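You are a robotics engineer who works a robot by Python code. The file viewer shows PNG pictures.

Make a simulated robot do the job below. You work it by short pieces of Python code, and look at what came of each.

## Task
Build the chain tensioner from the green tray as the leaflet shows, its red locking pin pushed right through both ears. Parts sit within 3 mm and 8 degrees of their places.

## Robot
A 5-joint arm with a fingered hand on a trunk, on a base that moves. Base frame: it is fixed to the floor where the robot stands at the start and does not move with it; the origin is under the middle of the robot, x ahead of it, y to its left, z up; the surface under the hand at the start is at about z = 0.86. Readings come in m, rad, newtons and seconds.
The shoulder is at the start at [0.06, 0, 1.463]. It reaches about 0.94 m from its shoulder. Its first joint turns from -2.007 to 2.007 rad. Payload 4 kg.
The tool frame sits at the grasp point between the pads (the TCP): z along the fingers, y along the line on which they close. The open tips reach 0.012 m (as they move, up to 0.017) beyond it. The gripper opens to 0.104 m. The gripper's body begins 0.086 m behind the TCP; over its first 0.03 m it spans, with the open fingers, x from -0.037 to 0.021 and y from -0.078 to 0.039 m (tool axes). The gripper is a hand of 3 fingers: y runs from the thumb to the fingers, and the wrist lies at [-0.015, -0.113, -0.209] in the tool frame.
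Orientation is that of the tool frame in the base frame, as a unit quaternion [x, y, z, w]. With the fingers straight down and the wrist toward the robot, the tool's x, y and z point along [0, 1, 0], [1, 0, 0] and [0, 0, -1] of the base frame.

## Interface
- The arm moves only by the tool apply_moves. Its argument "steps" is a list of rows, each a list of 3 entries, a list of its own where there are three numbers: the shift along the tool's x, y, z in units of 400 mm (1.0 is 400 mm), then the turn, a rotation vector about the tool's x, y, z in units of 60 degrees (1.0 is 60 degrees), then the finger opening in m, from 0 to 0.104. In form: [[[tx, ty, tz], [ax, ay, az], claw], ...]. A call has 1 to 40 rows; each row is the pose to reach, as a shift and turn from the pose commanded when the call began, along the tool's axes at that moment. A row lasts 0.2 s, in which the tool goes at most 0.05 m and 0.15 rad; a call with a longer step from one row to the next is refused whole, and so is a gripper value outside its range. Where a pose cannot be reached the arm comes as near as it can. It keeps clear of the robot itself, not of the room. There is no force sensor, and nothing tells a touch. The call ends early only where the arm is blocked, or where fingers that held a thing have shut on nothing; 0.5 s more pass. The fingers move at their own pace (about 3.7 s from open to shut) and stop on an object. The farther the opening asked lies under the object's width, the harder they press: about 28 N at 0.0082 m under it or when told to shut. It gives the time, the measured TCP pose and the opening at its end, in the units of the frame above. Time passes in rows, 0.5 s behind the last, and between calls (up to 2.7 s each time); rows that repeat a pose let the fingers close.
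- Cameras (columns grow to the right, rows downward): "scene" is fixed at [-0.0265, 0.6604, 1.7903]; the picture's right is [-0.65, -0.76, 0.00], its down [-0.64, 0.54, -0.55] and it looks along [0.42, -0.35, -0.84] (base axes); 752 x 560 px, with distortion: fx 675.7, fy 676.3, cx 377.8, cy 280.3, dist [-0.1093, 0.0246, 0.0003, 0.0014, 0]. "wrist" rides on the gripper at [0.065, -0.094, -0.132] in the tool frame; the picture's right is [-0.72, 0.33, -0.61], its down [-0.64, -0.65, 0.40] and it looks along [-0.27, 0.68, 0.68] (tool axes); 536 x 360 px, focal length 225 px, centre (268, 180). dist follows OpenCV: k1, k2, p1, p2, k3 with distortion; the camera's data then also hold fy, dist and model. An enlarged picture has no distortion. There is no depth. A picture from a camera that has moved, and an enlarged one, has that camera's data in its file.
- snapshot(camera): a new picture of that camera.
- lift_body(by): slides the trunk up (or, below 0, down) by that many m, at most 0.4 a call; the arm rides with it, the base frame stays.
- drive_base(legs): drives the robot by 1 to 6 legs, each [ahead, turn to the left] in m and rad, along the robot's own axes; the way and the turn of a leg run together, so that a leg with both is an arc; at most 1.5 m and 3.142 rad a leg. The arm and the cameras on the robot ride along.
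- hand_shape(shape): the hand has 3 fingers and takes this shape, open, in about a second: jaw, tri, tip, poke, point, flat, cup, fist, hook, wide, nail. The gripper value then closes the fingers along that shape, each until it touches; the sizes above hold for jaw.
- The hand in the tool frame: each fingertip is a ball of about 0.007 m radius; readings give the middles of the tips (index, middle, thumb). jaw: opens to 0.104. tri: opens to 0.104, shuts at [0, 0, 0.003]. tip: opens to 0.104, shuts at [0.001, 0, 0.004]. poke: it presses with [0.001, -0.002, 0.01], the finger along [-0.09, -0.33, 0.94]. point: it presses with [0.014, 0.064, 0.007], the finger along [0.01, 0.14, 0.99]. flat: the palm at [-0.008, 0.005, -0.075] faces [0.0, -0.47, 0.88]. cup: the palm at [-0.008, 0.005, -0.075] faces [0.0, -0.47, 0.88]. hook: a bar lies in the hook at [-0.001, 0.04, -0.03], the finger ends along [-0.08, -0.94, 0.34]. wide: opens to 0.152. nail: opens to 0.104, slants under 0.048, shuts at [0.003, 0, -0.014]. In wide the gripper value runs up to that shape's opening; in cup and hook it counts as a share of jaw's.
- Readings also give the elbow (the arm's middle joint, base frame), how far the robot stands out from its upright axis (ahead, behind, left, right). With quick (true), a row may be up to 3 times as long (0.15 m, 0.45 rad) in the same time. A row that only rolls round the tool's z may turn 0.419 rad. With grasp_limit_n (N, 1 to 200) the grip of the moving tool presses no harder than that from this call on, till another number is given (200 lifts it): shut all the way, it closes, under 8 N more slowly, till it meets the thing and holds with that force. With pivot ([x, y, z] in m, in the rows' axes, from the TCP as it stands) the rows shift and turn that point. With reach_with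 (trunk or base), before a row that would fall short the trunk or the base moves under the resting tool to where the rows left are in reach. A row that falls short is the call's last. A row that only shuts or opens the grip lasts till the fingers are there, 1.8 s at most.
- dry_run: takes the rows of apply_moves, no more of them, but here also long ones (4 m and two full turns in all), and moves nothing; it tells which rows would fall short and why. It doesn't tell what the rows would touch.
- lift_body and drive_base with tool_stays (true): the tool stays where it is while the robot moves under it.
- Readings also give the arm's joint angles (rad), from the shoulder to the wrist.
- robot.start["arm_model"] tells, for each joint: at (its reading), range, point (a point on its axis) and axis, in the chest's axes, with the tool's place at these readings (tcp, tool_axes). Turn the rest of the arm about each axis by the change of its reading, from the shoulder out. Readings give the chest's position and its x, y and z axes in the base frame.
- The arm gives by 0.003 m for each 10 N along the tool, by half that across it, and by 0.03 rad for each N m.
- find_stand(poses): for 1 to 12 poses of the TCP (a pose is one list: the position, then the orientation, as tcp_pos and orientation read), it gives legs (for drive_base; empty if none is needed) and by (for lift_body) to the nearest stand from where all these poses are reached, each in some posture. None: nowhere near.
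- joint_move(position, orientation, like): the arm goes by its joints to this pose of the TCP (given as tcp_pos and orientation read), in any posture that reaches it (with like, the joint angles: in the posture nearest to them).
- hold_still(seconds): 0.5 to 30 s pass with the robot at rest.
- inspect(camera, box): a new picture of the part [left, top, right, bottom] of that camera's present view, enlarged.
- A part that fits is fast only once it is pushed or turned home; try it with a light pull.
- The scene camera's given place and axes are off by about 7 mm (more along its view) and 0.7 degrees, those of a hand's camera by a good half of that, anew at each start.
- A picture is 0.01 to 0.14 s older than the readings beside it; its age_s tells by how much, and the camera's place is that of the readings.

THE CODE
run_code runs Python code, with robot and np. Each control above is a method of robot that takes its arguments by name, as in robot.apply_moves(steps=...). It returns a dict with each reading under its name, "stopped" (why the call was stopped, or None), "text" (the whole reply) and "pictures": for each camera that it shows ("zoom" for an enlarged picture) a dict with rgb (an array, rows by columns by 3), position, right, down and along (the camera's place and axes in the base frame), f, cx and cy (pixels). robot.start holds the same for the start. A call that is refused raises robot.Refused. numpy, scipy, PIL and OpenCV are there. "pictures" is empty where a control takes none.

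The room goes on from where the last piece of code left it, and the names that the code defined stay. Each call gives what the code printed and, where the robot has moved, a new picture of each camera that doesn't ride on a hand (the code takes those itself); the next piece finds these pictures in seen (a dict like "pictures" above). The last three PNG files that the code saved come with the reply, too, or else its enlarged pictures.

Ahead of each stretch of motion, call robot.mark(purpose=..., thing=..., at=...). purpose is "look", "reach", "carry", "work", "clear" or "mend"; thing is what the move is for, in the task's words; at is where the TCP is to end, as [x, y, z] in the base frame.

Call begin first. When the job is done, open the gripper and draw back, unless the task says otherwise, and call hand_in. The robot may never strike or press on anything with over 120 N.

Request:
begin()

```text
The code runs in /workdir/runs/start0.
clock: 0.0
tcp_pos: [0.3103, -0.1394, 1.0213]
orientation: [0.858, 0.453, 0.132, 0.2]
gripper_width: 0.1037
shape: jaw
fingertips: [[0.0052, 0.0577, 0.0039], [-0.0109, 0.0582, 0.0036], [-0.0003, -0.06, 0.0016]]
joint angles: [0.567, 1.623, 0.0, 2.398, 0.0, -2.011, 0.049]
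elbow: [0.3467, -0.1809, 1.4068]
trunk travel left (down, up): [-0.976, 0.014]
robot x, y, heading: [-0.0026, -0.0018, -0.005]
stands out: [0.429, 0.286, 0.326, 0.326]
chest position: [-0.0, 0.0008, 1.4628]
chest axes: [[1.0, 0.0, 0.0], [0.0, 1.0, 0.0], [0.0, 0.0, 1.0]]
at 0 s; pictures: scene
```

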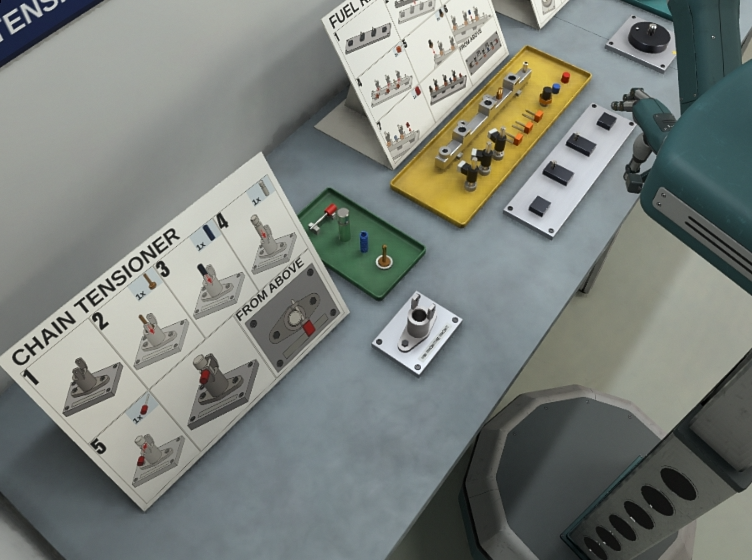

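```python
from PIL import Image
import json
def save(p,name): Image.fromarray(p['rgb']).save(name)
print({k:v for k,v in robot.start.items() if k not in('pictures','text')})
r=robot.inspect(camera='scene',box=[0,140,370,520]); save(r['pictures']['zoom'],'a.png'); print(r['text'])
r=robot.inspect(camera='scene',box=[295,180,435,305]); save(r['pictures']['zoom'],'b.png')
r=robot.inspect(camera='scene',box=[360,275,480,385]); save(r['pictures']['zoom'],'c.png')
print({k:(v if k!='rgb' else v.shape) for k,v in r['pictures']['zoom'].items()})
```

```text
{'stopped': None, 'clock': 0.0, 'tcp_pos': [0.3103, -0.1394, 1.0213], 'orientation': [0.858, 0.453, 0.132, 0.2], 'gripper_width': 0.1037, 'shape': 'jaw', 'fingertips': [[0.0052, 0.0577, 0.0039], [-0.0109, 0.0582, 0.0036], [-0.0003, -0.06, 0.0016]], 'joint angles': [0.567, 1.623, 0.0, 2.398, 0.0, -2.011, 0.049], 'elbow': [0.3467, -0.1809, 1.4068], 'trunk travel left (down, up)': [-0.976, 0.014], 'robot x, y, heading': [-0.0026, -0.0018, -0.005], 'stands out': [0.429, 0.286, 0.326, 0.326], 'chest position': [-0.0, 0.0008, 1.4628], 'chest axes': [[1.0, 0.0, 0.0], [0.0, 1.0, 0.0], [0.0, 0.0, 1.0]], 'arm_model': {'at': [0.56688, 1.62298, 0.0, 2.39791, 0.0, -2.0101, 0.04939], 'range': [[-1.95477, 1.95477], [-0.31416, 2.70526], [0.0, 0.0], [0.03491, 2.56563], [0.0, 0.0], [-2.00713, 2.00713], [-3.00197, 3.00197]], 'point': [[0.06, 0.0, -0.0999], [0.06, 0.0, 0.0001], [0.1457, -0.0546, -0.0052], [0.3442, -0.181, -0.0549], [0.2906, -0.1468, -0.1561], [0.1339, -0.0471, -0.3099], [0.1873, -0.0811, -0.3397]], 'axis': [[0.0, 0.0, -1.0], [0.5371, 0.8435, 0.0], [0.0, 0.0, 0.0], [0.5371, 0.8435, 0.0], [0.0, 0.0, 0.0], [0.5371, 0.8435, 0.0], [0.7632, -0.4859, -0.4259]], 'slides': [False, False, False, False, False, False, False], 'tcp': [0.3102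, -0.1394, -0.4414], 'tool_axes': [[0.5542, 0.8312, 0.0447], [0.7247, -0.5082, 0.4653], [0.4095, -0.2255, -0.884]]}}
1.41 times; it has an f, cx and cy of its own
{'position': array([-0.0265,  0.6604,  1.7903]), 'right': array([-0.6475, -0.7621,  0.    ]), 'down': array([-0.6389,  0.5429, -0.5451]), 'along': array([ 0.4154, -0.3529, -0.8384]), 'f': 3431.0, 'cx': 160.7, 'cy': 27.0, 'age_s': 0.091, 'rgb': (561, 752, 3)}
at 0 s; pictures: a.png, b.png, c.png
```

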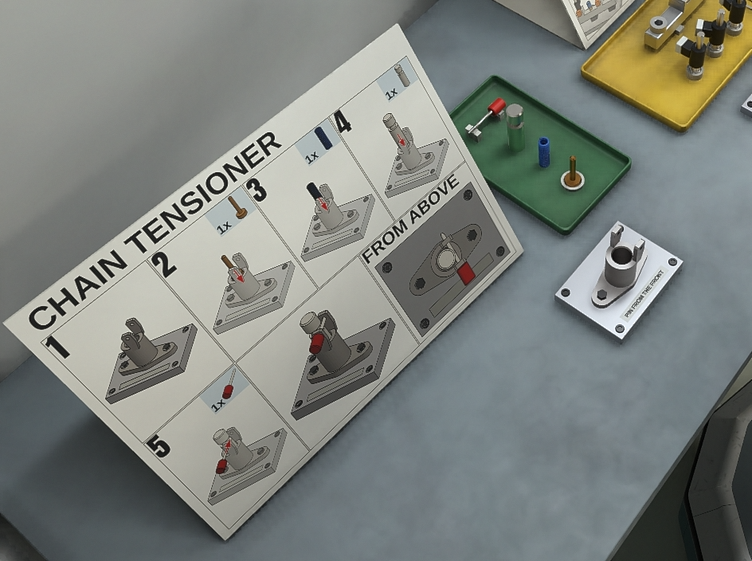

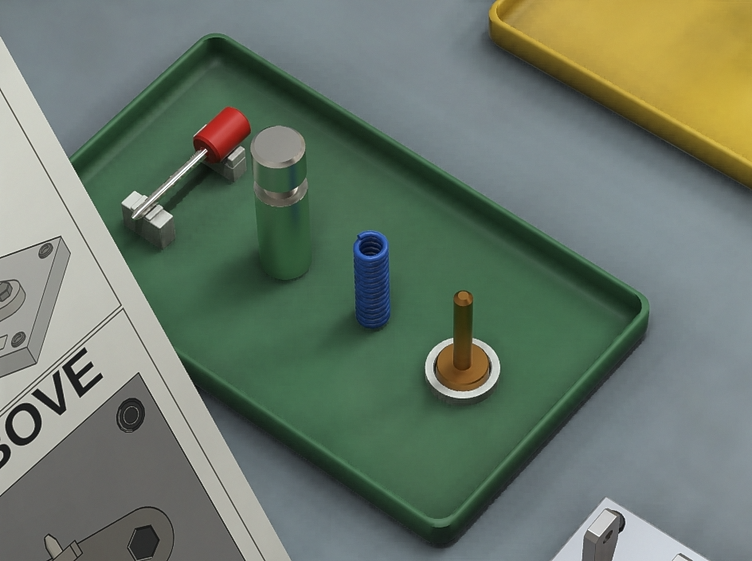

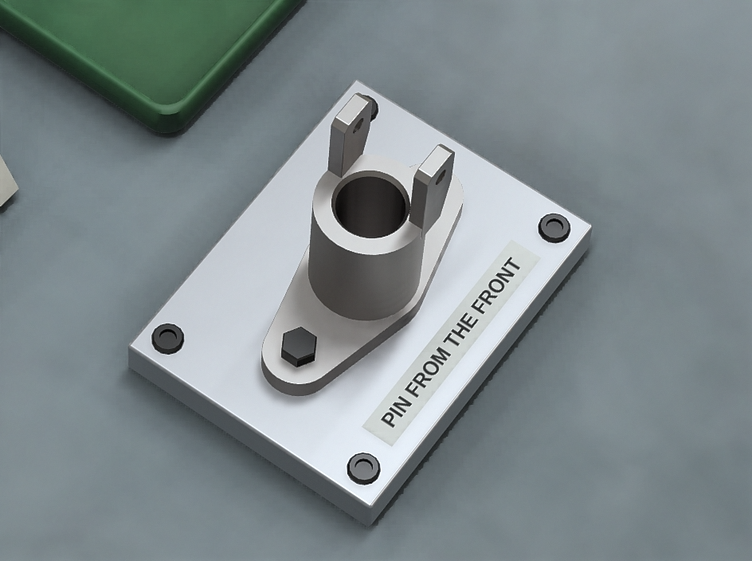

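```python
r=robot.inspect(camera='scene',box=[225,255,355,385]); save(r['pictures']['zoom'],'a.png')
r=robot.inspect(camera='scene',box=[160,330,290,440]); save(r['pictures']['zoom'],'b.png')
r=robot.inspect(camera='scene',box=[85,385,215,505]); save(r['pictures']['zoom'],'c.png')
```

```text
at 0 s; pictures: a.png, b.png, c.png
```

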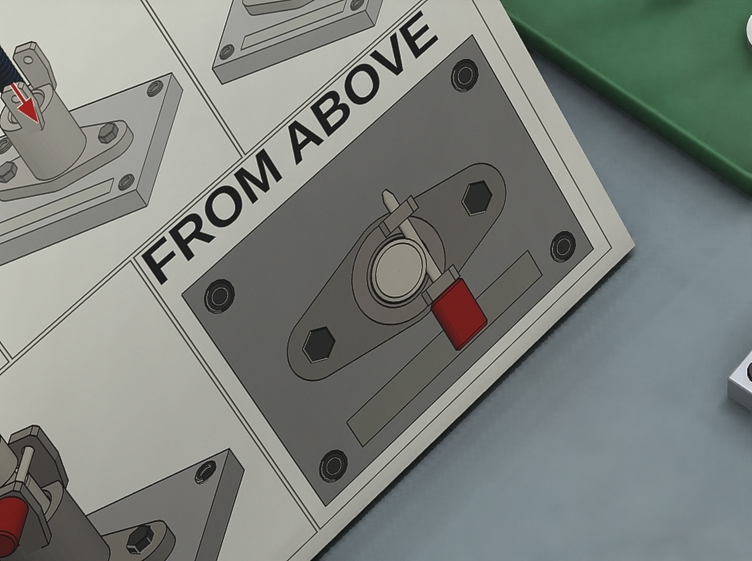

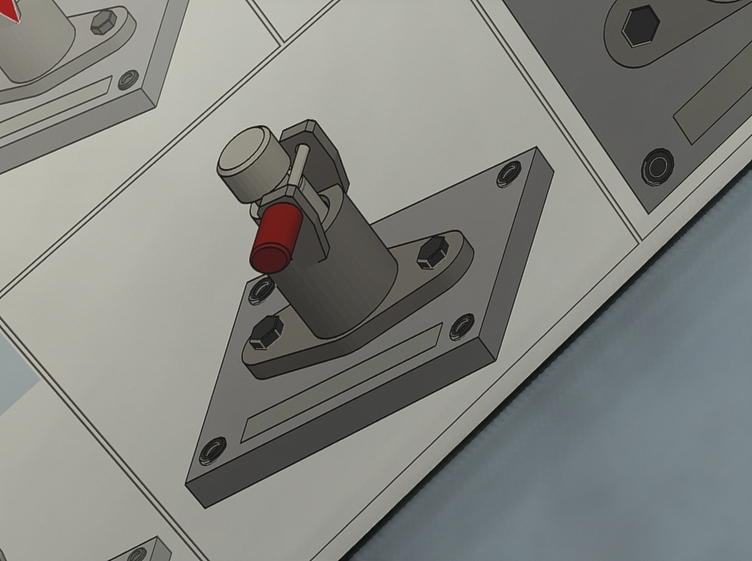

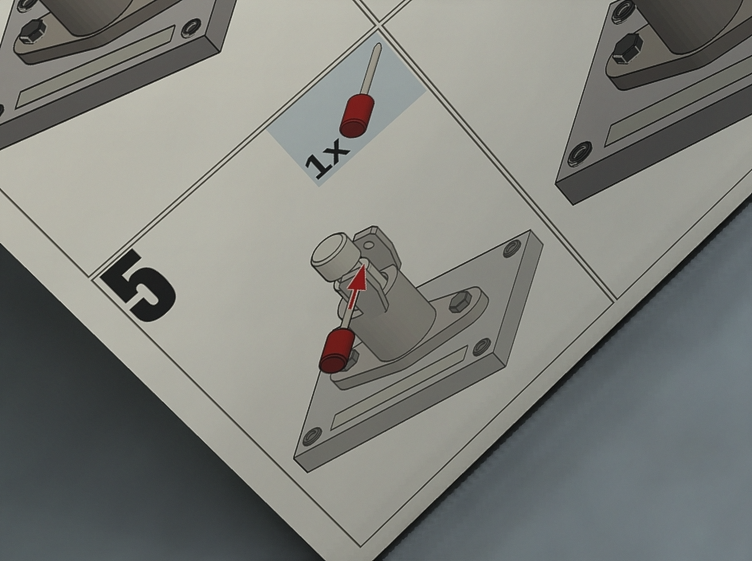

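```python
r=robot.inspect(camera='scene',box=[105,260,215,375]); save(r['pictures']['zoom'],'a.png')
r=robot.inspect(camera='scene',box=[170,210,270,325]); save(r['pictures']['zoom'],'b.png')
r=robot.inspect(camera='scene',box=[220,170,320,280]); save(r['pictures']['zoom'],'c.png')
```

```text
at 0 s; pictures: a.png, b.png, c.png
```

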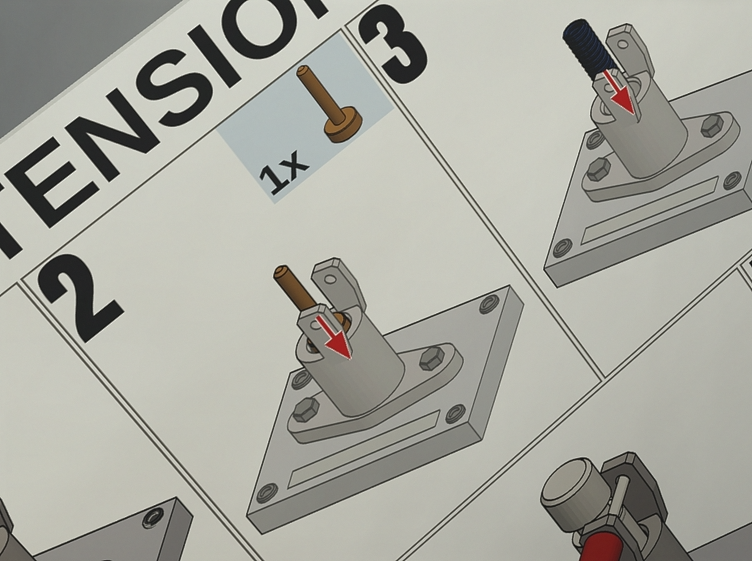

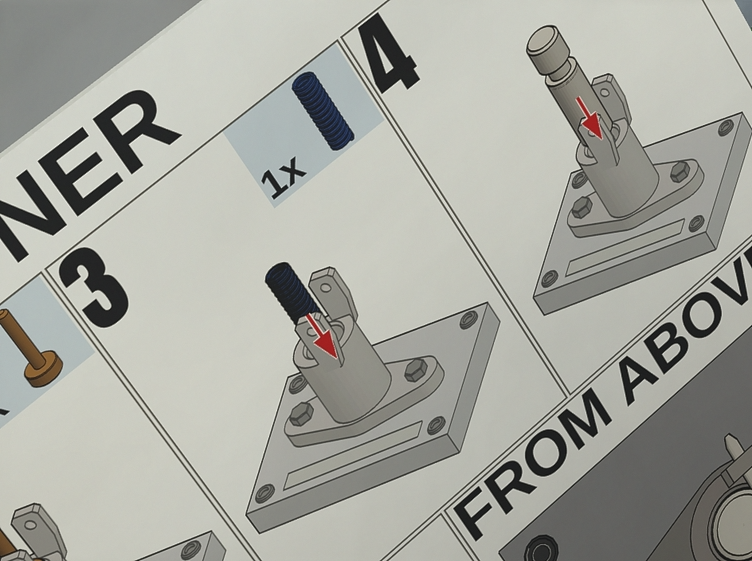

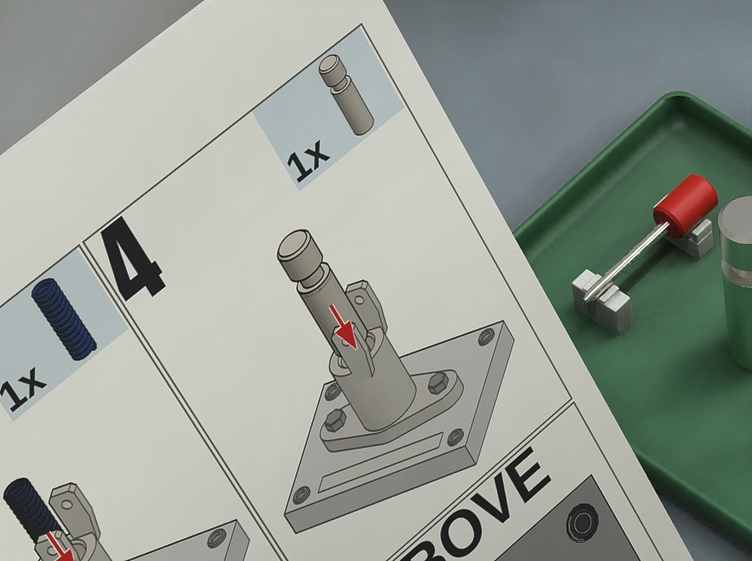

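```python
from scipy.spatial.transform import Rotation as Rot
def ray(p,u,v):
    d=np.array(p['right'])*(u-p['cx'])/p['f']+np.array(p['down'])*(v-p['cy'])/p.get('fy',p['f'])+np.array(p['along'])
    return np.array(p['position']),d/np.linalg.norm(d)
def onz(p,u,v,z):
    o,d=ray(p,u,v); return o+d*(z-o[2])/d[2]
def proj(p,X):
    X=np.array(X)-np.array(p['position']); z=X@np.array(p['along'])
    return np.stack([p['cx']+p['f']*(X@np.array(p['right']))/z, p['cy']+p.get('fy',p['f'])*(X@np.array(p['down']))/z],-1)
np.set_printoptions(precision=4,suppress=True,linewidth=150)
pt=robot.inspect(camera='scene',box=[295,180,435,305])['pictures']['zoom']
ph=robot.inspect(camera='scene',box=[360,275,480,385])['pictures']['zoom']
print({k:(v if k!='rgb' else v.shape) for k,v in pt.items()})
for n,(u,v) in dict(guide=(463,372),spring=(373,315),plunger=(286,258),pinrestA=(150,232),pinrestB=(222,168)).items(): print(n,onz(pt,u,v,0.864))
for n,(u,v) in dict(c1=(357,81),c2=(591,226),c3=(372,505),c4=(129,346)).items(): print(n,onz(ph,u,v,0.872))
for n,(u,v) in dict(c2=(589,247),c3=(371,527),c4=(129,368)).items(): print(n,onz(ph,u,v,0.86))
w=robot.snapshot(camera='wrist'); save(w['pictures']['wrist'],'a.png'); print(w['text'])
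print({k:(v if k!='rgb' else v.shape) for k,v in w['pictures']['wrist'].items()})
r=robot.inspect(camera='scene',box=[580,60,752,220]); save(r['pictures']['zoom'],'b.png')
print(robot.start['text'])
```

```text
{'position': array([-0.0265,  0.6604,  1.7903]), 'right': array([-0.6475, -0.7621,  0.    ]), 'down': array([-0.6389,  0.5429, -0.5451]), 'along': array([ 0.4154, -0.3529, -0.8384]), 'f': 3021.0, 'cx': 433.7, 'cy': 450.1, 'age_s': 0.091, 'rgb': (561, 752, 3)}
guide [0.4518 0.2398 0.864 ]
spring [0.4935 0.2486 0.864 ]
plunger [0.5356 0.2568 0.864 ]
pinrestA [0.579  0.2888 0.864 ]
pinrestB [0.5857 0.2485 0.864 ]
c1 [0.3728 0.2398 0.872 ]
c2 [0.2871 0.2203 0.872 ]
c3 [0.2613 0.3348 0.872 ]
c4 [0.3474 0.3553 0.872 ]
c2 [0.2862 0.2202 0.86  ]
c3 [0.2599 0.3356 0.86  ]
c4 [0.3465 0.3562 0.86  ]
taken
{'position': array([ 0.2235, -0.0071,  1.0967]), 'right': array([-0.4134, -0.625 ,  0.6622]), 'down': array([-0.6639, -0.2908, -0.6889]), 'along': array([ 0.6231, -0.7244, -0.2948]), 'f': 224.8, 'cx': 268.0, 'cy': 180.0, 'age_s': 0.02, 'rgb': (360, 536, 3)}
clock: 0.0
tcp_pos: [0.3103, -0.1394, 1.0213]
orientation: [0.858, 0.453, 0.132, 0.2]
gripper_width: 0.1037
shape: jaw
fingertips: [[0.0052, 0.0577, 0.0039], [-0.0109, 0.0582, 0.0036], [-0.0003, -0.06, 0.0016]]
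joint angles: [0.567, 1.623, 0.0, 2.398, 0.0, -2.011, 0.049]
elbow: [0.3467, -0.1809, 1.4068]
trunk travel left (down, up): [-0.976, 0.014]
robot x, y, heading: [-0.0026, -0.0018, -0.005]
stands out: [0.429, 0.286, 0.326, 0.326]
chest position: [-0.0, 0.0008, 1.4628]
chest axes: [[1.0, 0.0, 0.0], [0.0, 1.0, 0.0], [0.0, 0.0, 1.0]]
at 0 s; pictures: a.png, b.png
```

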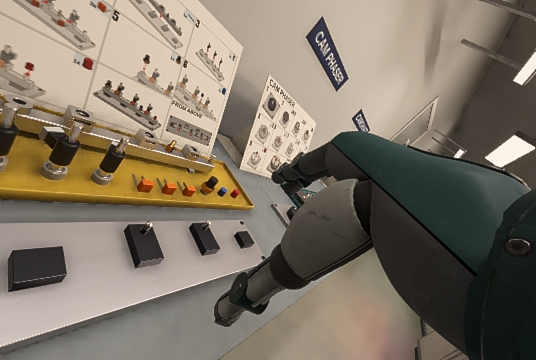

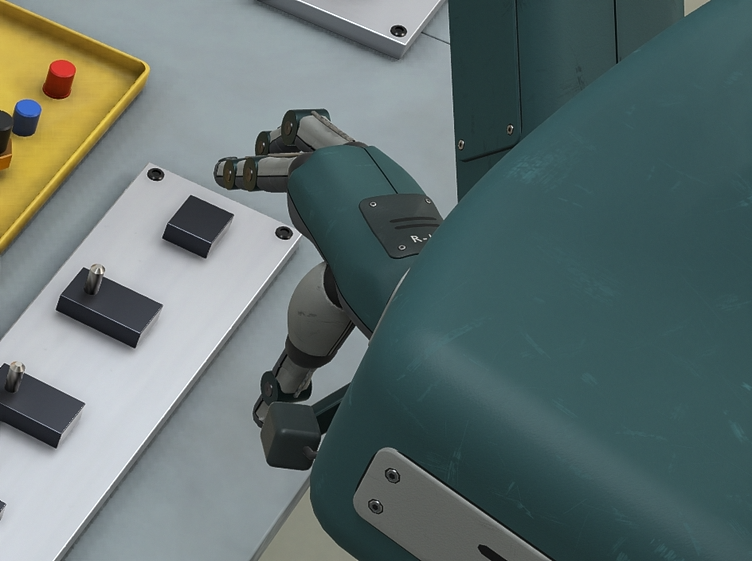

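```python
Z={}
def zoom(cam,box,name=None,key=None):
    p=robot.inspect(camera=cam,box=[int(b) for b in box])['pictures']['zoom']
    if name: save(p,name)
    if key: Z[key]=p
    return p
zoom('scene',[385,288,455,340],'a.png','h0')
zoom('scene',[300,198,364,246],'b.png','p0')
zoom('scene',[342,226,406,274],'c.png','g0')
for k in Z: print(k,Z[k]['f'],Z[k]['cx'],Z[k]['cy'])
```

```text
h0 7245.5 -77.3 -81.6
p0 7863.0 910.6 959.9
g0 7890.7 420.4 633.9
at 0 s; pictures: a.png, b.png, c.png
```

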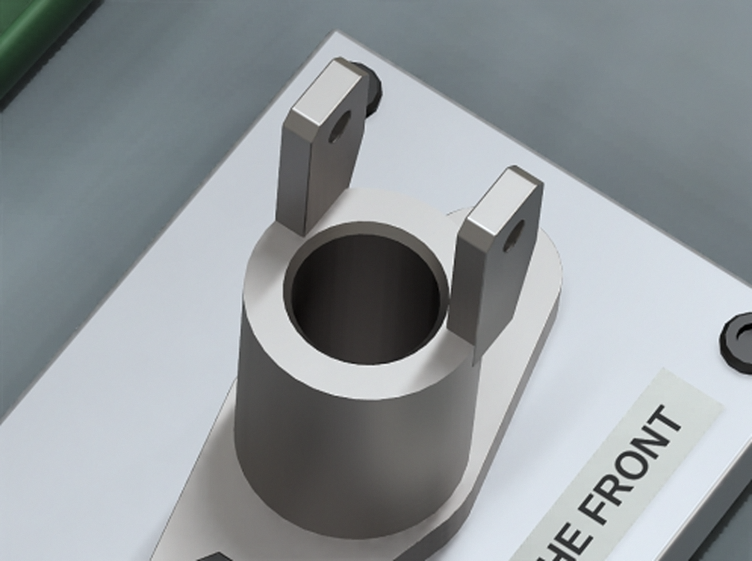

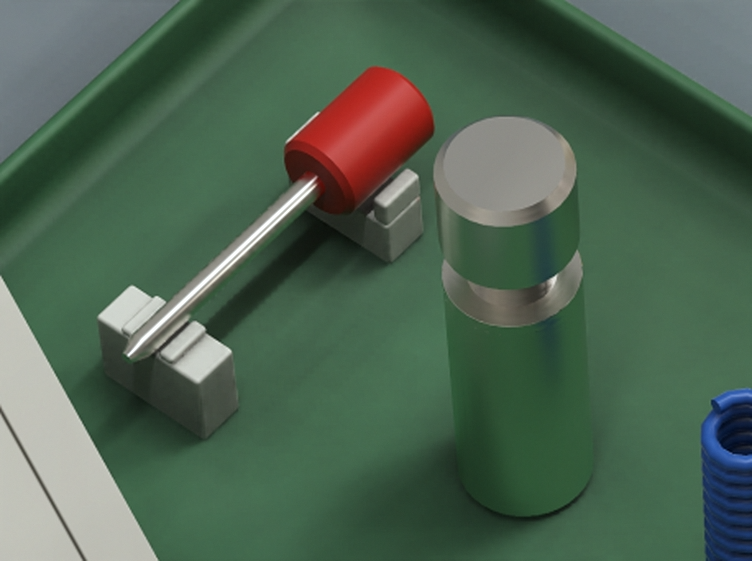

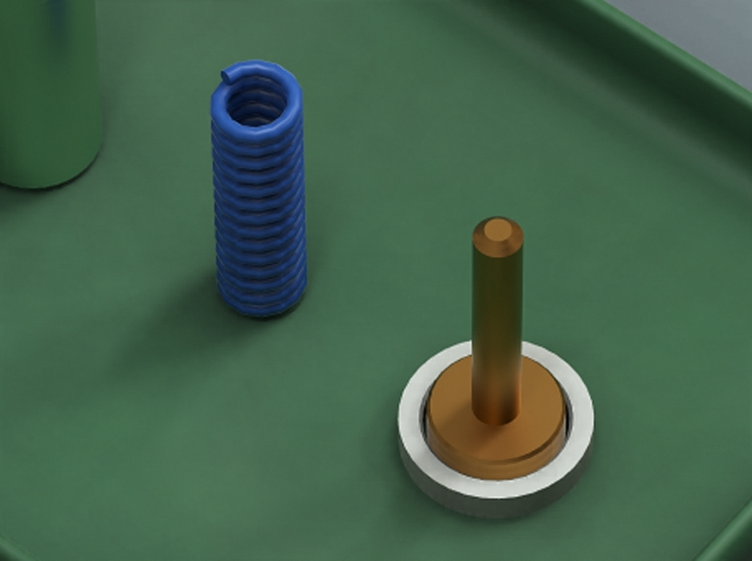

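```python
def height(p,xy,u,v):
    o,d=ray(p,u,v); t=((np.array(xy)-o[:2])@d[:2])/(d[:2]@d[:2]); X=o+t*d; return X
def diam(p,X,px): return px/p['f']*((X-p['position'])@p['along'])
g=Z['g0'];p=Z['p0'];h=Z['h0']
zt=0.863
b=onz(g,496,438,zt); print('guide base',b,'ring top',height(g,b[:2],496,418),'disc top',height(g,b[:2],496,406),'stem top',height(g,b[:2],498,230),diam(g,b,140),diam(g,b,50))
b=onz(g,262,281,zt); print('spring',b,height(g,b[:2],257,98),diam(g,b,91))
b=onz(p,526,460,zt); print('plunger',b,'top',height(p,b[:2],505,163),'groove low',height(p,b[:2],512,271),'groove up',height(p,b[:2],509,233),diam(p,b,137))
print('pin rest',onz(p,204,438,zt),onz(p,239,405,zt),onz(p,391,263,zt),onz(p,423,232,zt))
b=onz(p,204,438,zt); print(height(p,b[:2],199,383))
b=onz(p,391,263,zt); print(height(p,b[:2],388,225))
for z in(0.876,0.878,0.88):
    a=onz(p,128,356,z);c=onz(p,315,183,z);e=onz(p,398,103,z); print(z,a,c,e,np.linalg.norm(a-c),np.linalg.norm(c-e),np.degrees(np.arctan2(*(a-c)[1::-1])))
b=onz(h,352,434,0.878); print('housing',b,height(h,b[:2],366,292),diam(h,b,236))
zh=height(h,b[:2],366,292)[2]
for (u,v),(u2,v2) in [((304,236),(311,143)),((474,345),(486,253))]:
    c=onz(h,u,v,zh); print(c,height(h,c[:2],u2,v2))
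full=robot.inspect(camera='scene',box=[0,0,752,560])['pictures']['zoom']; save(full,'a.png'); Z['full']=full
```

```text
guide base [0.4513 0.2403 0.863 ] ring top [0.4514 0.2403 0.868 ] disc top [0.4514 0.2404 0.871 ] stem top [0.4514 0.2404 0.9134] 0.01994586558547935 0.007123523423385482
spring [0.4941 0.2482 0.863 ] [0.494  0.2481 0.9069] 0.013137555981908666
plunger [0.5362 0.2564 0.863 ] top [0.5362 0.2565 0.9322] groove low [0.5362 0.2566 0.9079] groove up [0.5363 0.2566 0.9165] 0.02010197848249647
pin rest [0.5699 0.29   0.863 ] [0.5714 0.2824 0.863 ] [0.5777 0.2488 0.863 ] [0.5792 0.2416 0.863 ]
[0.5698 0.2898 0.8763]
[0.5777 0.2488 0.8721]
0.876 [0.5806 0.2945 0.876 ] [0.5883 0.2539 0.876 ] [0.5923 0.2351 0.876 ] 0.041361735022251586 0.0192360817721199 100.75258230341689
0.878 [0.5793 0.2953 0.878 ] [0.587  0.2548 0.878 ] [0.591 0.236 0.878] 0.041271257640599454 0.019194003500716365 100.7525823034169
0.88 [0.578  0.2961 0.88  ] [0.5856 0.2557 0.88  ] [0.5896 0.2369 0.88  ] 0.04118078025894738 0.019151925229312937 100.75258230341692
housing [0.3183 0.2866 0.878 ] [0.3184 0.2866 0.9186] 0.03387599382313131
[0.3307 0.2872 0.9186] [0.3308 0.2873 0.9436]
[0.3025 0.281  0.9186] [0.3025 0.2809 0.9437]
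at 0 s; pictures: a.png
```

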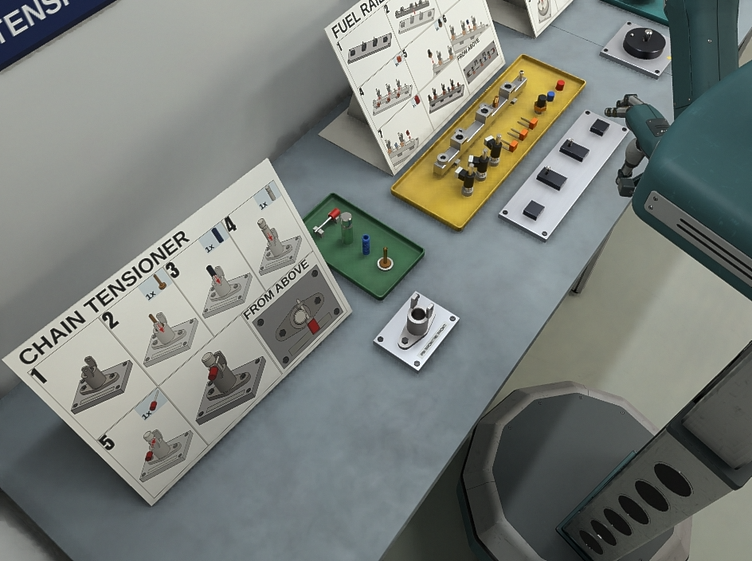

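```python
F=Z['full']
for n,uv in dict(e1=(385,555),e2=(630,207),e3=(500,385),leafBL=(153,505),leafBR=(352,315),leaf2BL=(388,177),leaf2BR=(503,58),ytray=(390,192),ytray2=(460,232),gt1=(424,258),gt2=(381,302),gt3=(333,197)).items(): print(n,onz(F,*uv,0.86))
BL=onz(F,153,505,.86);BR=onz(F,352,315,.86)
e=(BR-BL)/np.linalg.norm(BR-BL)
for B,uv in((BL,(2,358)),(BR,(268,159))):
    o,d=ray(F,*uv); t=((B-o)@e)/(d@e); print('top',o+t*d)
BL=onz(F,388,177,.86);BR=onz(F,503,58,.86);e=(BR-BL)/np.linalg.norm(BR-BL)
o,d=ray(F,323,27); t=((BL-o)@e)/(d@e); print('top2',o+t*d)
AM=robot.start['arm_model']
def fk(q,chest=None):
    Rm=np.eye(3);t=np.zeros(3);pts=[]
    for i in range(7):
        a=np.array(AM['axis'][i]);pnt=np.array(AM['point'][i])
        pts.append(Rm@pnt+t)
        if np.linalg.norm(a)==0: continue
        Ri=Rot.from_rotvec(a/np.linalg.norm(a)*(q[i]-AM['at'][i])).as_matrix()
        t=t+Rm@(pnt-Ri@pnt);Rm=Rm@Ri
    P=Rm@np.array(AM['tcp'])+t; Rt=Rm@np.array(AM['tool_axes']).T
    c=np.array([0,0.0008,1.4628]) if chest is None else chest
    return P+c,Rt,np.array(pts)+c
print(fk(AM['at']))
P,Rt,pts=fk(AM['at']); print(Rt.T@(pts[5]-P),Rt.T@(pts[6]-P),Rt.T@np.array(AM['axis'][6]))
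R0=Rot.from_quat(robot.start['orientation']).as_matrix()
tips=np.array(robot.start['tcp_pos'])+np.array(robot.start['fingertips'])@R0.T
pz=zoom('scene',[595,80,700,205],None,'hand0')
import cv2
im=pz['rgb'].copy()
for t in tips:
    u=proj(pz,t); rr=0.007*pz['f']/((t-pz['position'])@pz['along']); cv2.circle(im,(int(u[0]),int(u[1])),int(rr),(255,0,0),1)
Image.fromarray(im).save('a.png')
pw=zoom('wrist',[180,120,400,340],None,'w0')
im=pw['rgb'].copy()
for t in tips:
    u=proj(pw,t); rr=0.007*pw['f']/((t-pw['position'])@pw['along']); cv2.circle(im,(int(u[0]),int(u[1])),int(rr),(255,0,0),1)
Image.fromarray(im).save('b.png')
```

```text
e1 [0.0916 0.5494 0.86  ]
e2 [ 0.2559 -0.1961  0.86  ]
e3 [0.1635 0.2503 0.86  ]
leafBL [0.3535 0.756  0.86  ]
leafBR [0.4118 0.3473 0.86  ]
leaf2BL [0.606  0.1002 0.86  ]
leaf2BR [ 0.7081 -0.3279  0.86  ]
ytray [0.5747 0.1222 0.86  ]
ytray2 [0.4199 0.0875 0.86  ]
gt1 [0.4197 0.1767 0.86  ]
gt2 [0.3997 0.2939 0.86  ]
gt3 [0.6352 0.2125 0.86  ]
top [0.4857 0.7749 1.1468]
top [0.5585 0.3683 1.1282]
top2 [0.738  0.1317 1.1341]
(array([ 0.3102, -0.1386,  1.0214]), array([[ 0.5542,  0.7247,  0.4095],
       [ 0.8312, -0.5082, -0.2255],
       [ 0.0447,  0.4653, -0.884 ]]), array([[ 0.06  ,  0.0008,  1.3629],
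       [ 0.06  ,  0.0008,  1.4629],
       [ 0.1457, -0.0538,  1.4576],
       [ 0.3442, -0.1802,  1.4079],
       [ 0.2906, -0.146 ,  1.3067],
       [ 0.1339, -0.0463,  1.1529],
       [ 0.1873, -0.0803,  1.1231]]))
[-0.0151 -0.1135 -0.2093] [-0.0151 -0.0714 -0.1534] [0.     0.6019 0.7986]
at 0 s; pictures: a.png, b.png
```

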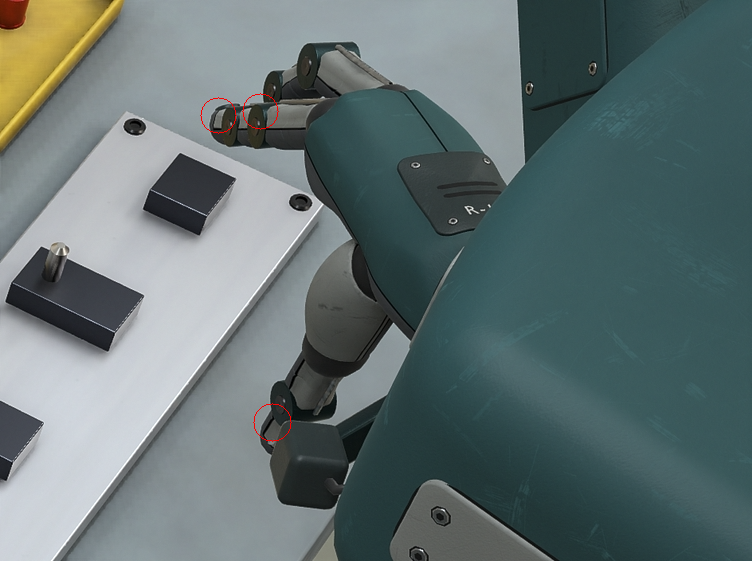

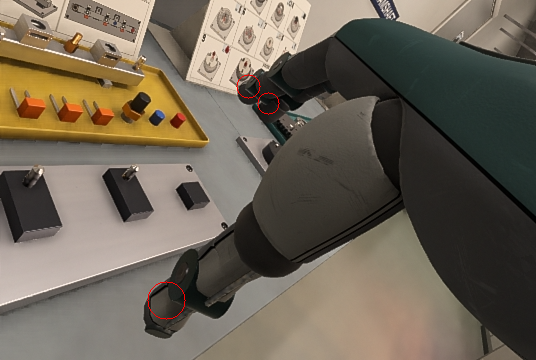

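```python
import time
def mosaic(cam,box=None,mag=4):
    W,H=(752,560) if cam=='scene' else (536,360)
    f0,cx0,cy0=(676.0,377.8,280.3) if cam=='scene' else (224.8,268,180)
    if box is None: box=[0,0,W,H]
    tw,th=int(W/mag),int(H/mag)
    nx=max(1,int(np.ceil((box[2]-box[0]-tw)/(tw-6)))+1); ny=max(1,int(np.ceil((box[3]-box[1]-th)/(th-6)))+1)
    out=np.zeros((H*mag,W*mag,3),np.uint8); f=f0*mag;cx=cx0*mag;cy=cy0*mag
    for x in np.linspace(box[0],max(box[0],box[2]-tw),nx):
        for y in np.linspace(box[1],max(box[1],box[3]-th),ny):
            p=zoom(cam,[int(x),int(y),min(W,int(x)+tw),min(H,int(y)+th)])
            s=f/p['f']
            M=np.array([[s,0,cx-0.5-s*(p['cx']-0.5)],[0,s,cy-0.5-s*(p['cy']-0.5)]])
            im=cv2.warpAffine(p['rgb'],M,(W*mag,H*mag),flags=cv2.INTER_CUBIC,borderMode=cv2.BORDER_REPLICATE)
            m=cv2.warpAffine(np.ones(p['rgb'].shape[:2],np.uint8),M,(W*mag,H*mag),flags=cv2.INTER_NEAREST)>0
            out[m]=im[m]
    q=dict(p);q.update(rgb=out,f=f,cx=cx,cy=cy);return q
def crop(p,c,half,s=1,hy=None):
    hy=half if hy is None else hy
    x0,y0=int(round(c[0]-half)),int(round(c[1]-hy))
    M=np.array([[s,0,-s*x0+0.5*s-0.5],[0,s,-s*y0+0.5*s-0.5]],float)
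    q=dict(p);q.update(rgb=cv2.warpAffine(p['rgb'],M,(int(2*half*s),int(2*hy*s)),flags=cv2.INTER_CUBIC),f=p['f']*s,cx=(p['cx']-x0)*s,cy=(p['cy']-y0)*s);return q
t=time.time()
S0=mosaic('scene',[240,20,690,400],6); print(time.time()-t)
W0=mosaic('wrist',[0,20,350,350],4); print(time.time()-t)
Z['S0a']=crop(S0,(3360,960),480,1,540); save(Z['S0a'],'a.png')
Z['W0a']=crop(W0,(600,900),600,1,450); save(Z['W0a'],'b.png')
```

```text
34.9059898853302
43.4089412689209
at 0 s; pictures: a.png, b.png
```

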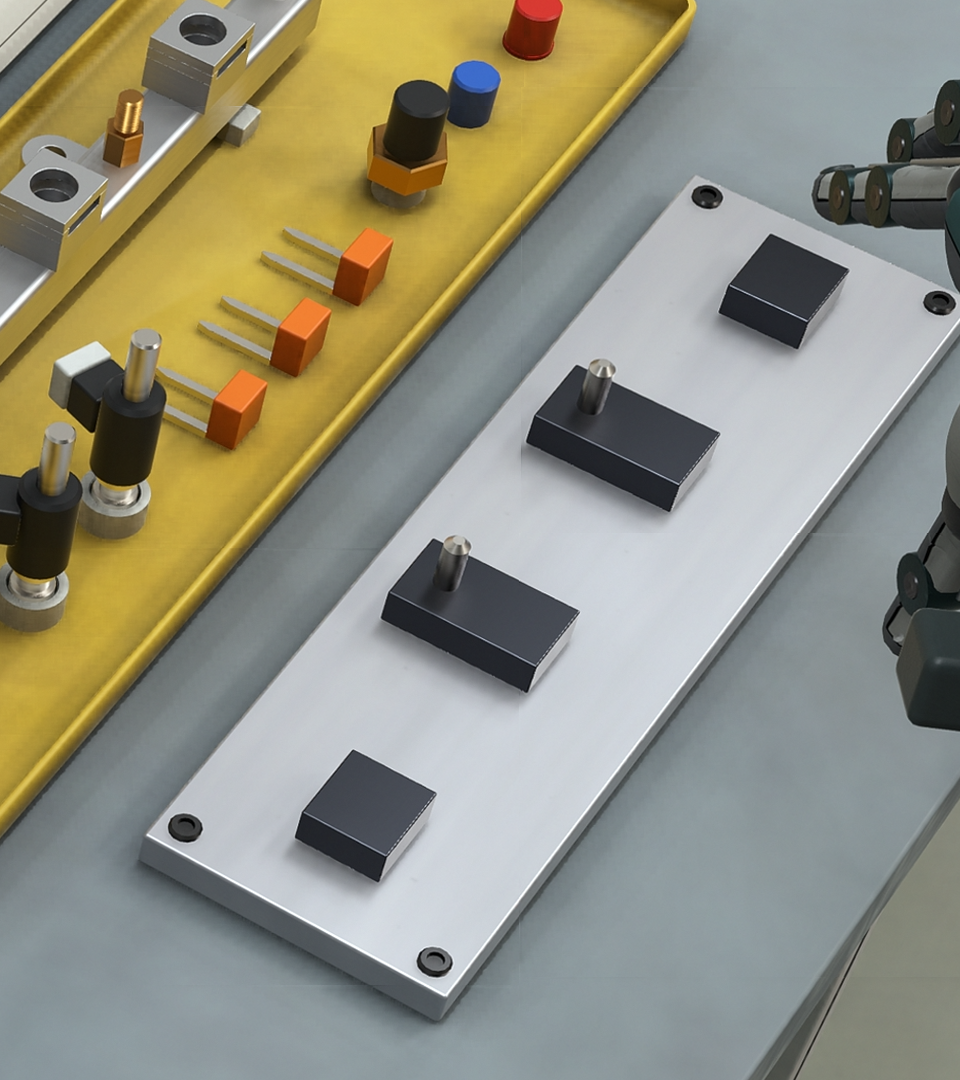

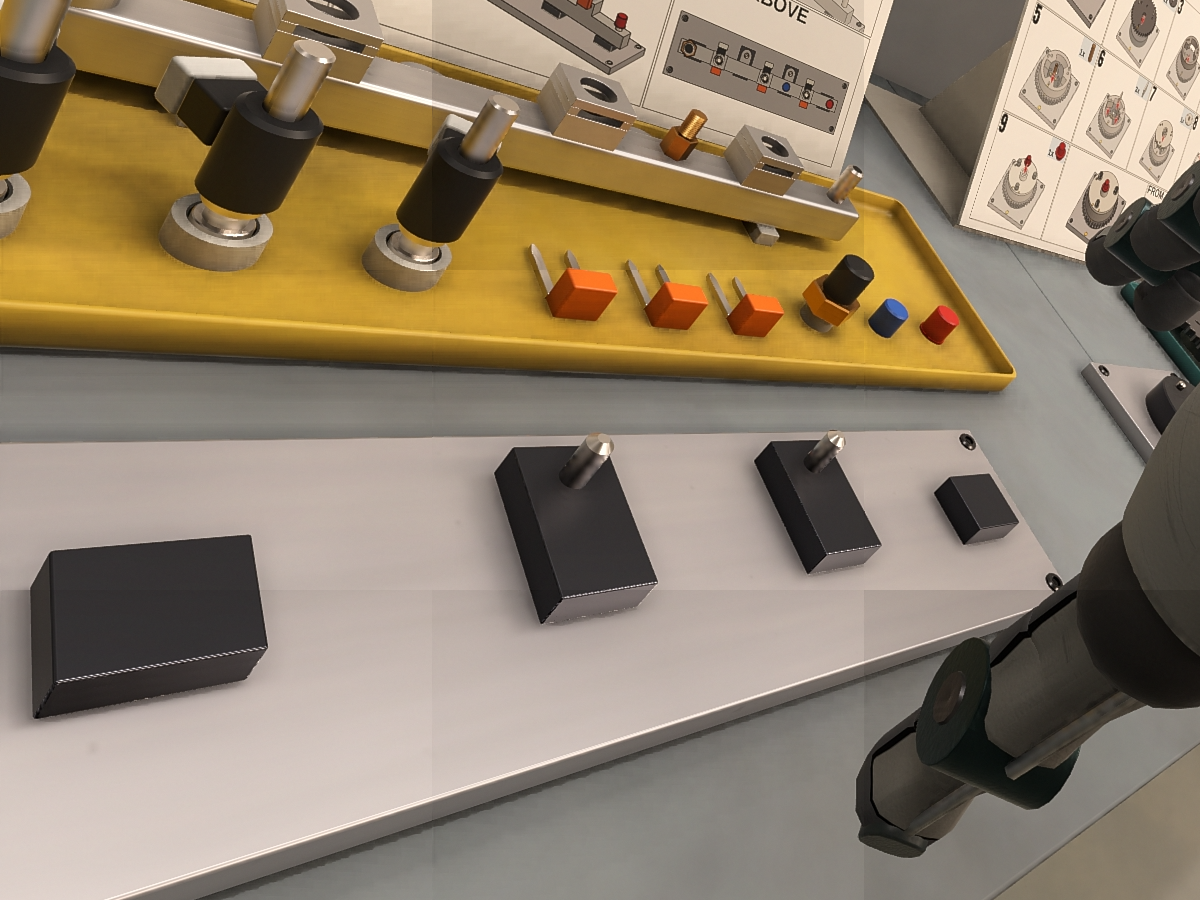

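```python
OBS=[]  # (picture key, point name, u, v)
def add(k,d):
    for n,(u,v) in d.items(): OBS.append((k,n,u,v))
add('S0a',dict(b1a=(298,818),b1b=(354,750),b1c=(436,793),b1d=(383,861),b2a=(384,599),b2c=(579,611),b2d=(533,672),b3a=(532,420),b3c=(719,433),b3d=(677,489),b4a=(726,288),b4b=(771,234),b4c=(848,270),b4d=(805,325),blue=(475,77),black=(421,101),i1=(145,340),i2=(60,434)))
add('W0a',dict(b1a=(50,551),b1b=(250,535),b1c=(267,647),b1d=(57,683),b2a=(513,448),b2c=(657,583),b2d=(560,598),b3a=(772,441),b3c=(881,545),b3d=(828,554),b4a=(950,476),b4b=(989,474),b4c=(1018,523),b4d=(979,528),blue=(896,309),black=(858,267),i1=(503,104),i2=(313,52)))
UAX=np.array([0,0.6019,0.7986]);UAX/=np.linalg.norm(UAX);WR=np.array([-0.0151,-0.1135,-0.2093])
SH=np.array([0.06,0.0])
RD=np.array([[0,1,0],[1,0,0],[0,0,-1.]]).T
def orient(P,lean=0,roll=0,sh=None):
    # lean: extra pitch downward of the roll axis from the fingers-down pose
    sh=SH if sh is None else sh
    Rl=Rot.from_rotvec([0,lean,0]).as_matrix()@RD@Rot.from_rotvec(UAX*roll).as_matrix()
    off=-(Rl@WR)[1]; d=np.array(P[:2])-sh
    psi=np.arctan2(d[1],d[0])-np.arcsin(off/np.linalg.norm(d))
    return Rot.from_rotvec([0,0,psi]).as_matrix()@Rl
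def leanroll(P,R):
    from scipy.optimize import least_squares
    s=min((least_squares(lambda x:Rot.from_matrix(orient(P,*x).T@R).as_rotvec(),x0) for x0 in([0,0],[.6,1.5])),key=lambda s:s.cost); return s.x,s.fun
last=robot.start
def pose(r=None):
    r=r or last; return np.array(r['tcp_pos']),Rot.from_quat(r['orientation']).as_matrix()
def rows(poses,base):
    P0,R0=base
    return [[(R0.T@(P-P0)/0.4).tolist(),(Rot.from_matrix(R0.T@R).as_rotvec()/np.radians(60)).tolist(),float(g)] for P,R,g in poses]
def show(r):
    print({k:r.get(k) for k in('stopped','clock','tcp_pos','orientation','gripper_width','fingertips','joint angles','chest position')})
from scipy.interpolate import PchipInterpolator
def path(way,n):
    # way: rows of [x,y,z,lean,roll,grip]; smooth, eased
    way=np.array(way,float); d=np.linalg.norm(np.diff(way[:,:3],axis=0),axis=1)+0.15*np.linalg.norm(np.diff(way[:,3:5],axis=0),axis=1)+1e-6
    s=np.r_[0,np.cumsum(d)]/d.sum(); f=PchipInterpolator(s,way)
    t=np.arange(1,n+1)/n; t=0.5-0.5*np.cos(np.pi*t)
    return [(w[:3],orient(w[:3],w[3],w[4]),np.clip(w[5],0,0.104)) for w in f(t)]
print(leanroll(*pose()))
robot.mark(purpose='reach',thing='bronze spring guide in the green tray',at=[0.451,0.240,0.911])
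last=robot.hand_shape(shape='tri'); show(last)
lr,_=leanroll(*pose())
ps=path([[*pose()[0],*lr,0.104],[0.405,0.06,1.015,-0.15,0.02,0.06],[0.448,0.22,0.98,0,0,0.035],[0.451,0.240,0.95,0,0,0.03]],16)
print(robot.dry_run(steps=rows(ps,pose()))['text'])
```

```text
(array([-0.4828,  0.05  ]), array([ 0.    ,  0.0003, -0.0002]))
{'stopped': None, 'clock': 0.9, 'tcp_pos': [0.3103, -0.1394, 1.0213], 'orientation': [0.858, 0.453, 0.132, 0.2], 'gripper_width': 0.1021, 'fingertips': [[0.008, 0.0586, 0.0037], [-0.0093, 0.0598, 0.0039], [-0.0003, -0.06, 0.0016]], 'joint angles': [0.567, 1.623, 0.0, 2.398, 0.0, -2.011, 0.049], 'chest position': [-0.0, 0.0008, 1.4628]}
every row is in reach
fingertips at the last pose, as now bent (base frame): [[0.497, 0.276, 0.946], [0.507, 0.261, 0.945], [0.4, 0.211, 0.947]]
at 1 s; pictures: scene
```

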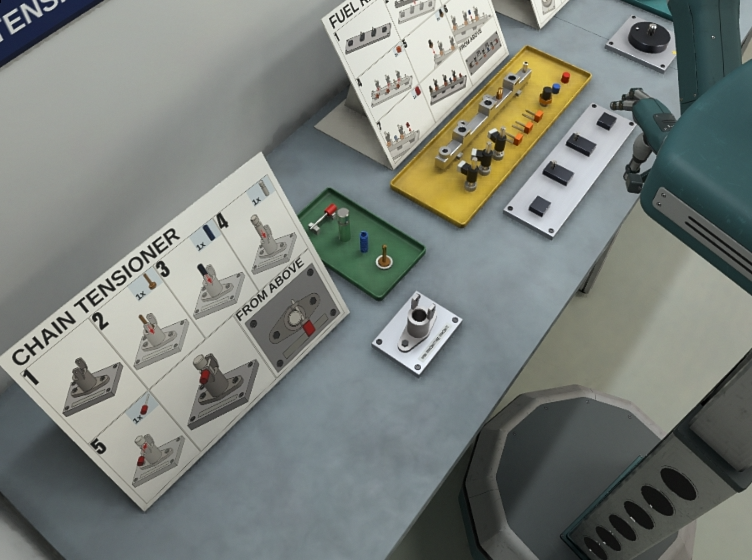

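```python
LOG=[]
def go(ps,base=None,**kw):
    global last,CMD
    base=base or pose()
    last=robot.apply_moves(steps=rows(ps,base),**kw); CMD=(ps[-1][0].copy(),ps[-1][1].copy()); show(last)
    P,R=pose(); print('err mm',(P-CMD[0])*1e3,'rot',Rot.from_matrix(R@CMD[1].T).as_rotvec()); LOG.append((CMD,last)); return last
go(ps)
print(last['text'])
W1=mosaic('wrist',None,4)
save(crop(W1,(1072,720),1072,0.5,720),'a.png')
zoom('scene',[320,190,460,295],'b.png','s1')
```

```text
{'stopped': None, 'clock': 4.6, 'tcp_pos': [0.4496, 0.2384, 0.9506], 'orientation': [0.502, 0.865, -0.003, -0.001], 'gripper_width': 0.0268, 'fingertips': [[0.0085, 0.0174, 0.0035], [-0.0088, 0.0185, 0.0028], [0.0006, -0.0161, 0.0018]], 'joint angles': [-0.517, 1.304, 0.0, 1.922, 0.0, -0.724, -0.002], 'chest position': [-0.0, 0.001, 1.4628]}
err mm [-1.4 -1.6  0.6] rot [-0.0042  0.0047  0.0015]
clock: 4.6
tcp_pos: [0.4496, 0.2384, 0.9506]
orientation: [0.502, 0.865, -0.003, -0.001]
gripper_width: 0.0268
shape: tri
fingertips: [[0.0085, 0.0174, 0.0035], [-0.0088, 0.0185, 0.0028], [0.0006, -0.0161, 0.0018]]
joint angles: [-0.517, 1.304, 0.0, 1.922, 0.0, -0.724, -0.002]
elbow: [0.3524, 0.1687, 1.5152]
joints allow a turn about the tool's z of: [0.0, 0.0]
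trunk travel left (down, up): [-0.976, 0.014]
robot x, y, heading: [-0.0026, -0.0018, -0.005]
stands out: [0.51, 0.286, 0.326, 0.326]
chest position: [-0.0, 0.001, 1.4628]
chest axes: [[1.0, 0.0, 0.0], [0.0, 1.0, -0.0002], [0.0, 0.0002, 1.0]]
at 5 s; pictures: scene, a.png, b.png
```

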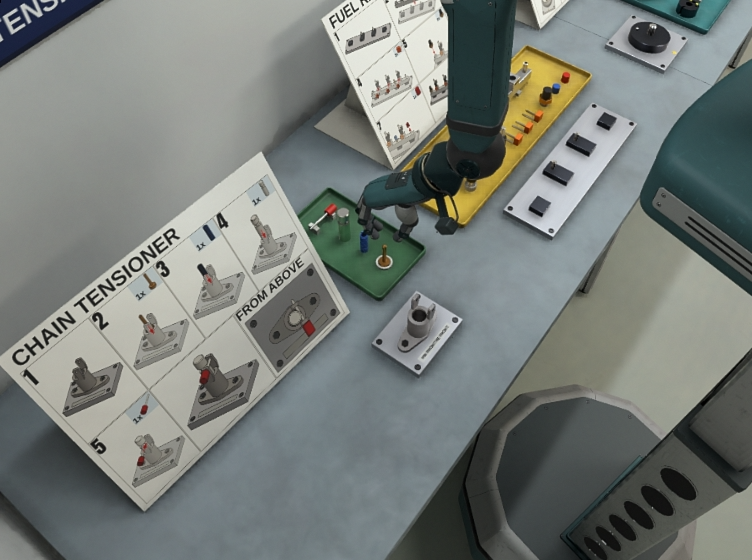

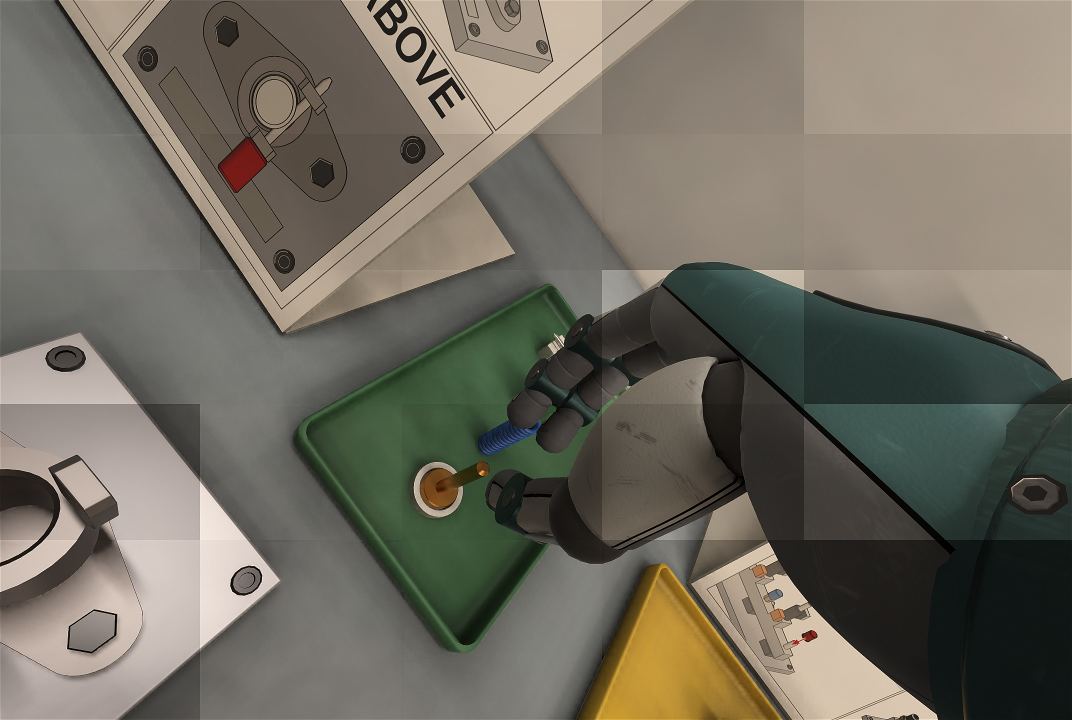

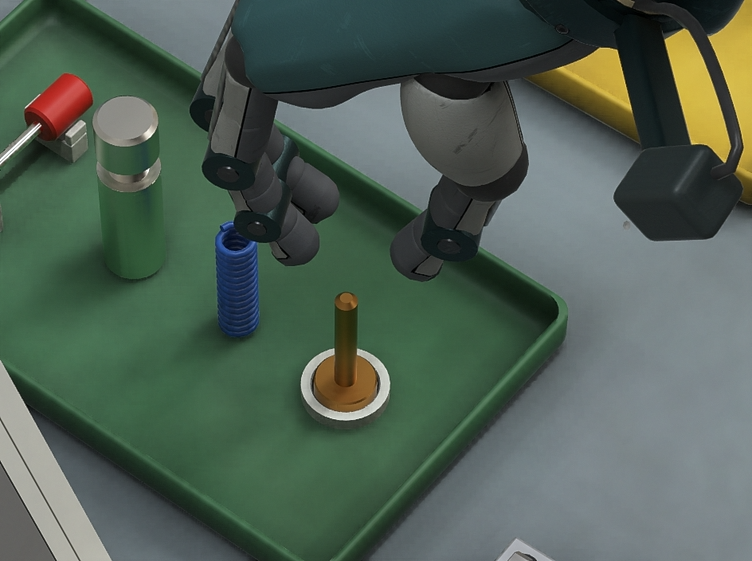

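```python
R1=last
Z['W1a']=zoom('wrist',[195,170,325,265],'a.png')
Z['W1a']=crop(W1,(1020,900),220,2.5,170); save(Z['W1a'],'a.png')
Z['W1b']=crop(W1,(480,700),480,1,700); save(Z['W1b'],'b.png')
Z['S0b']=crop(S0,(2120,1920),680,1,400); save(Z['S0b'],'c.png')
```

```text
at 5 s; pictures: a.png, b.png, c.png
```

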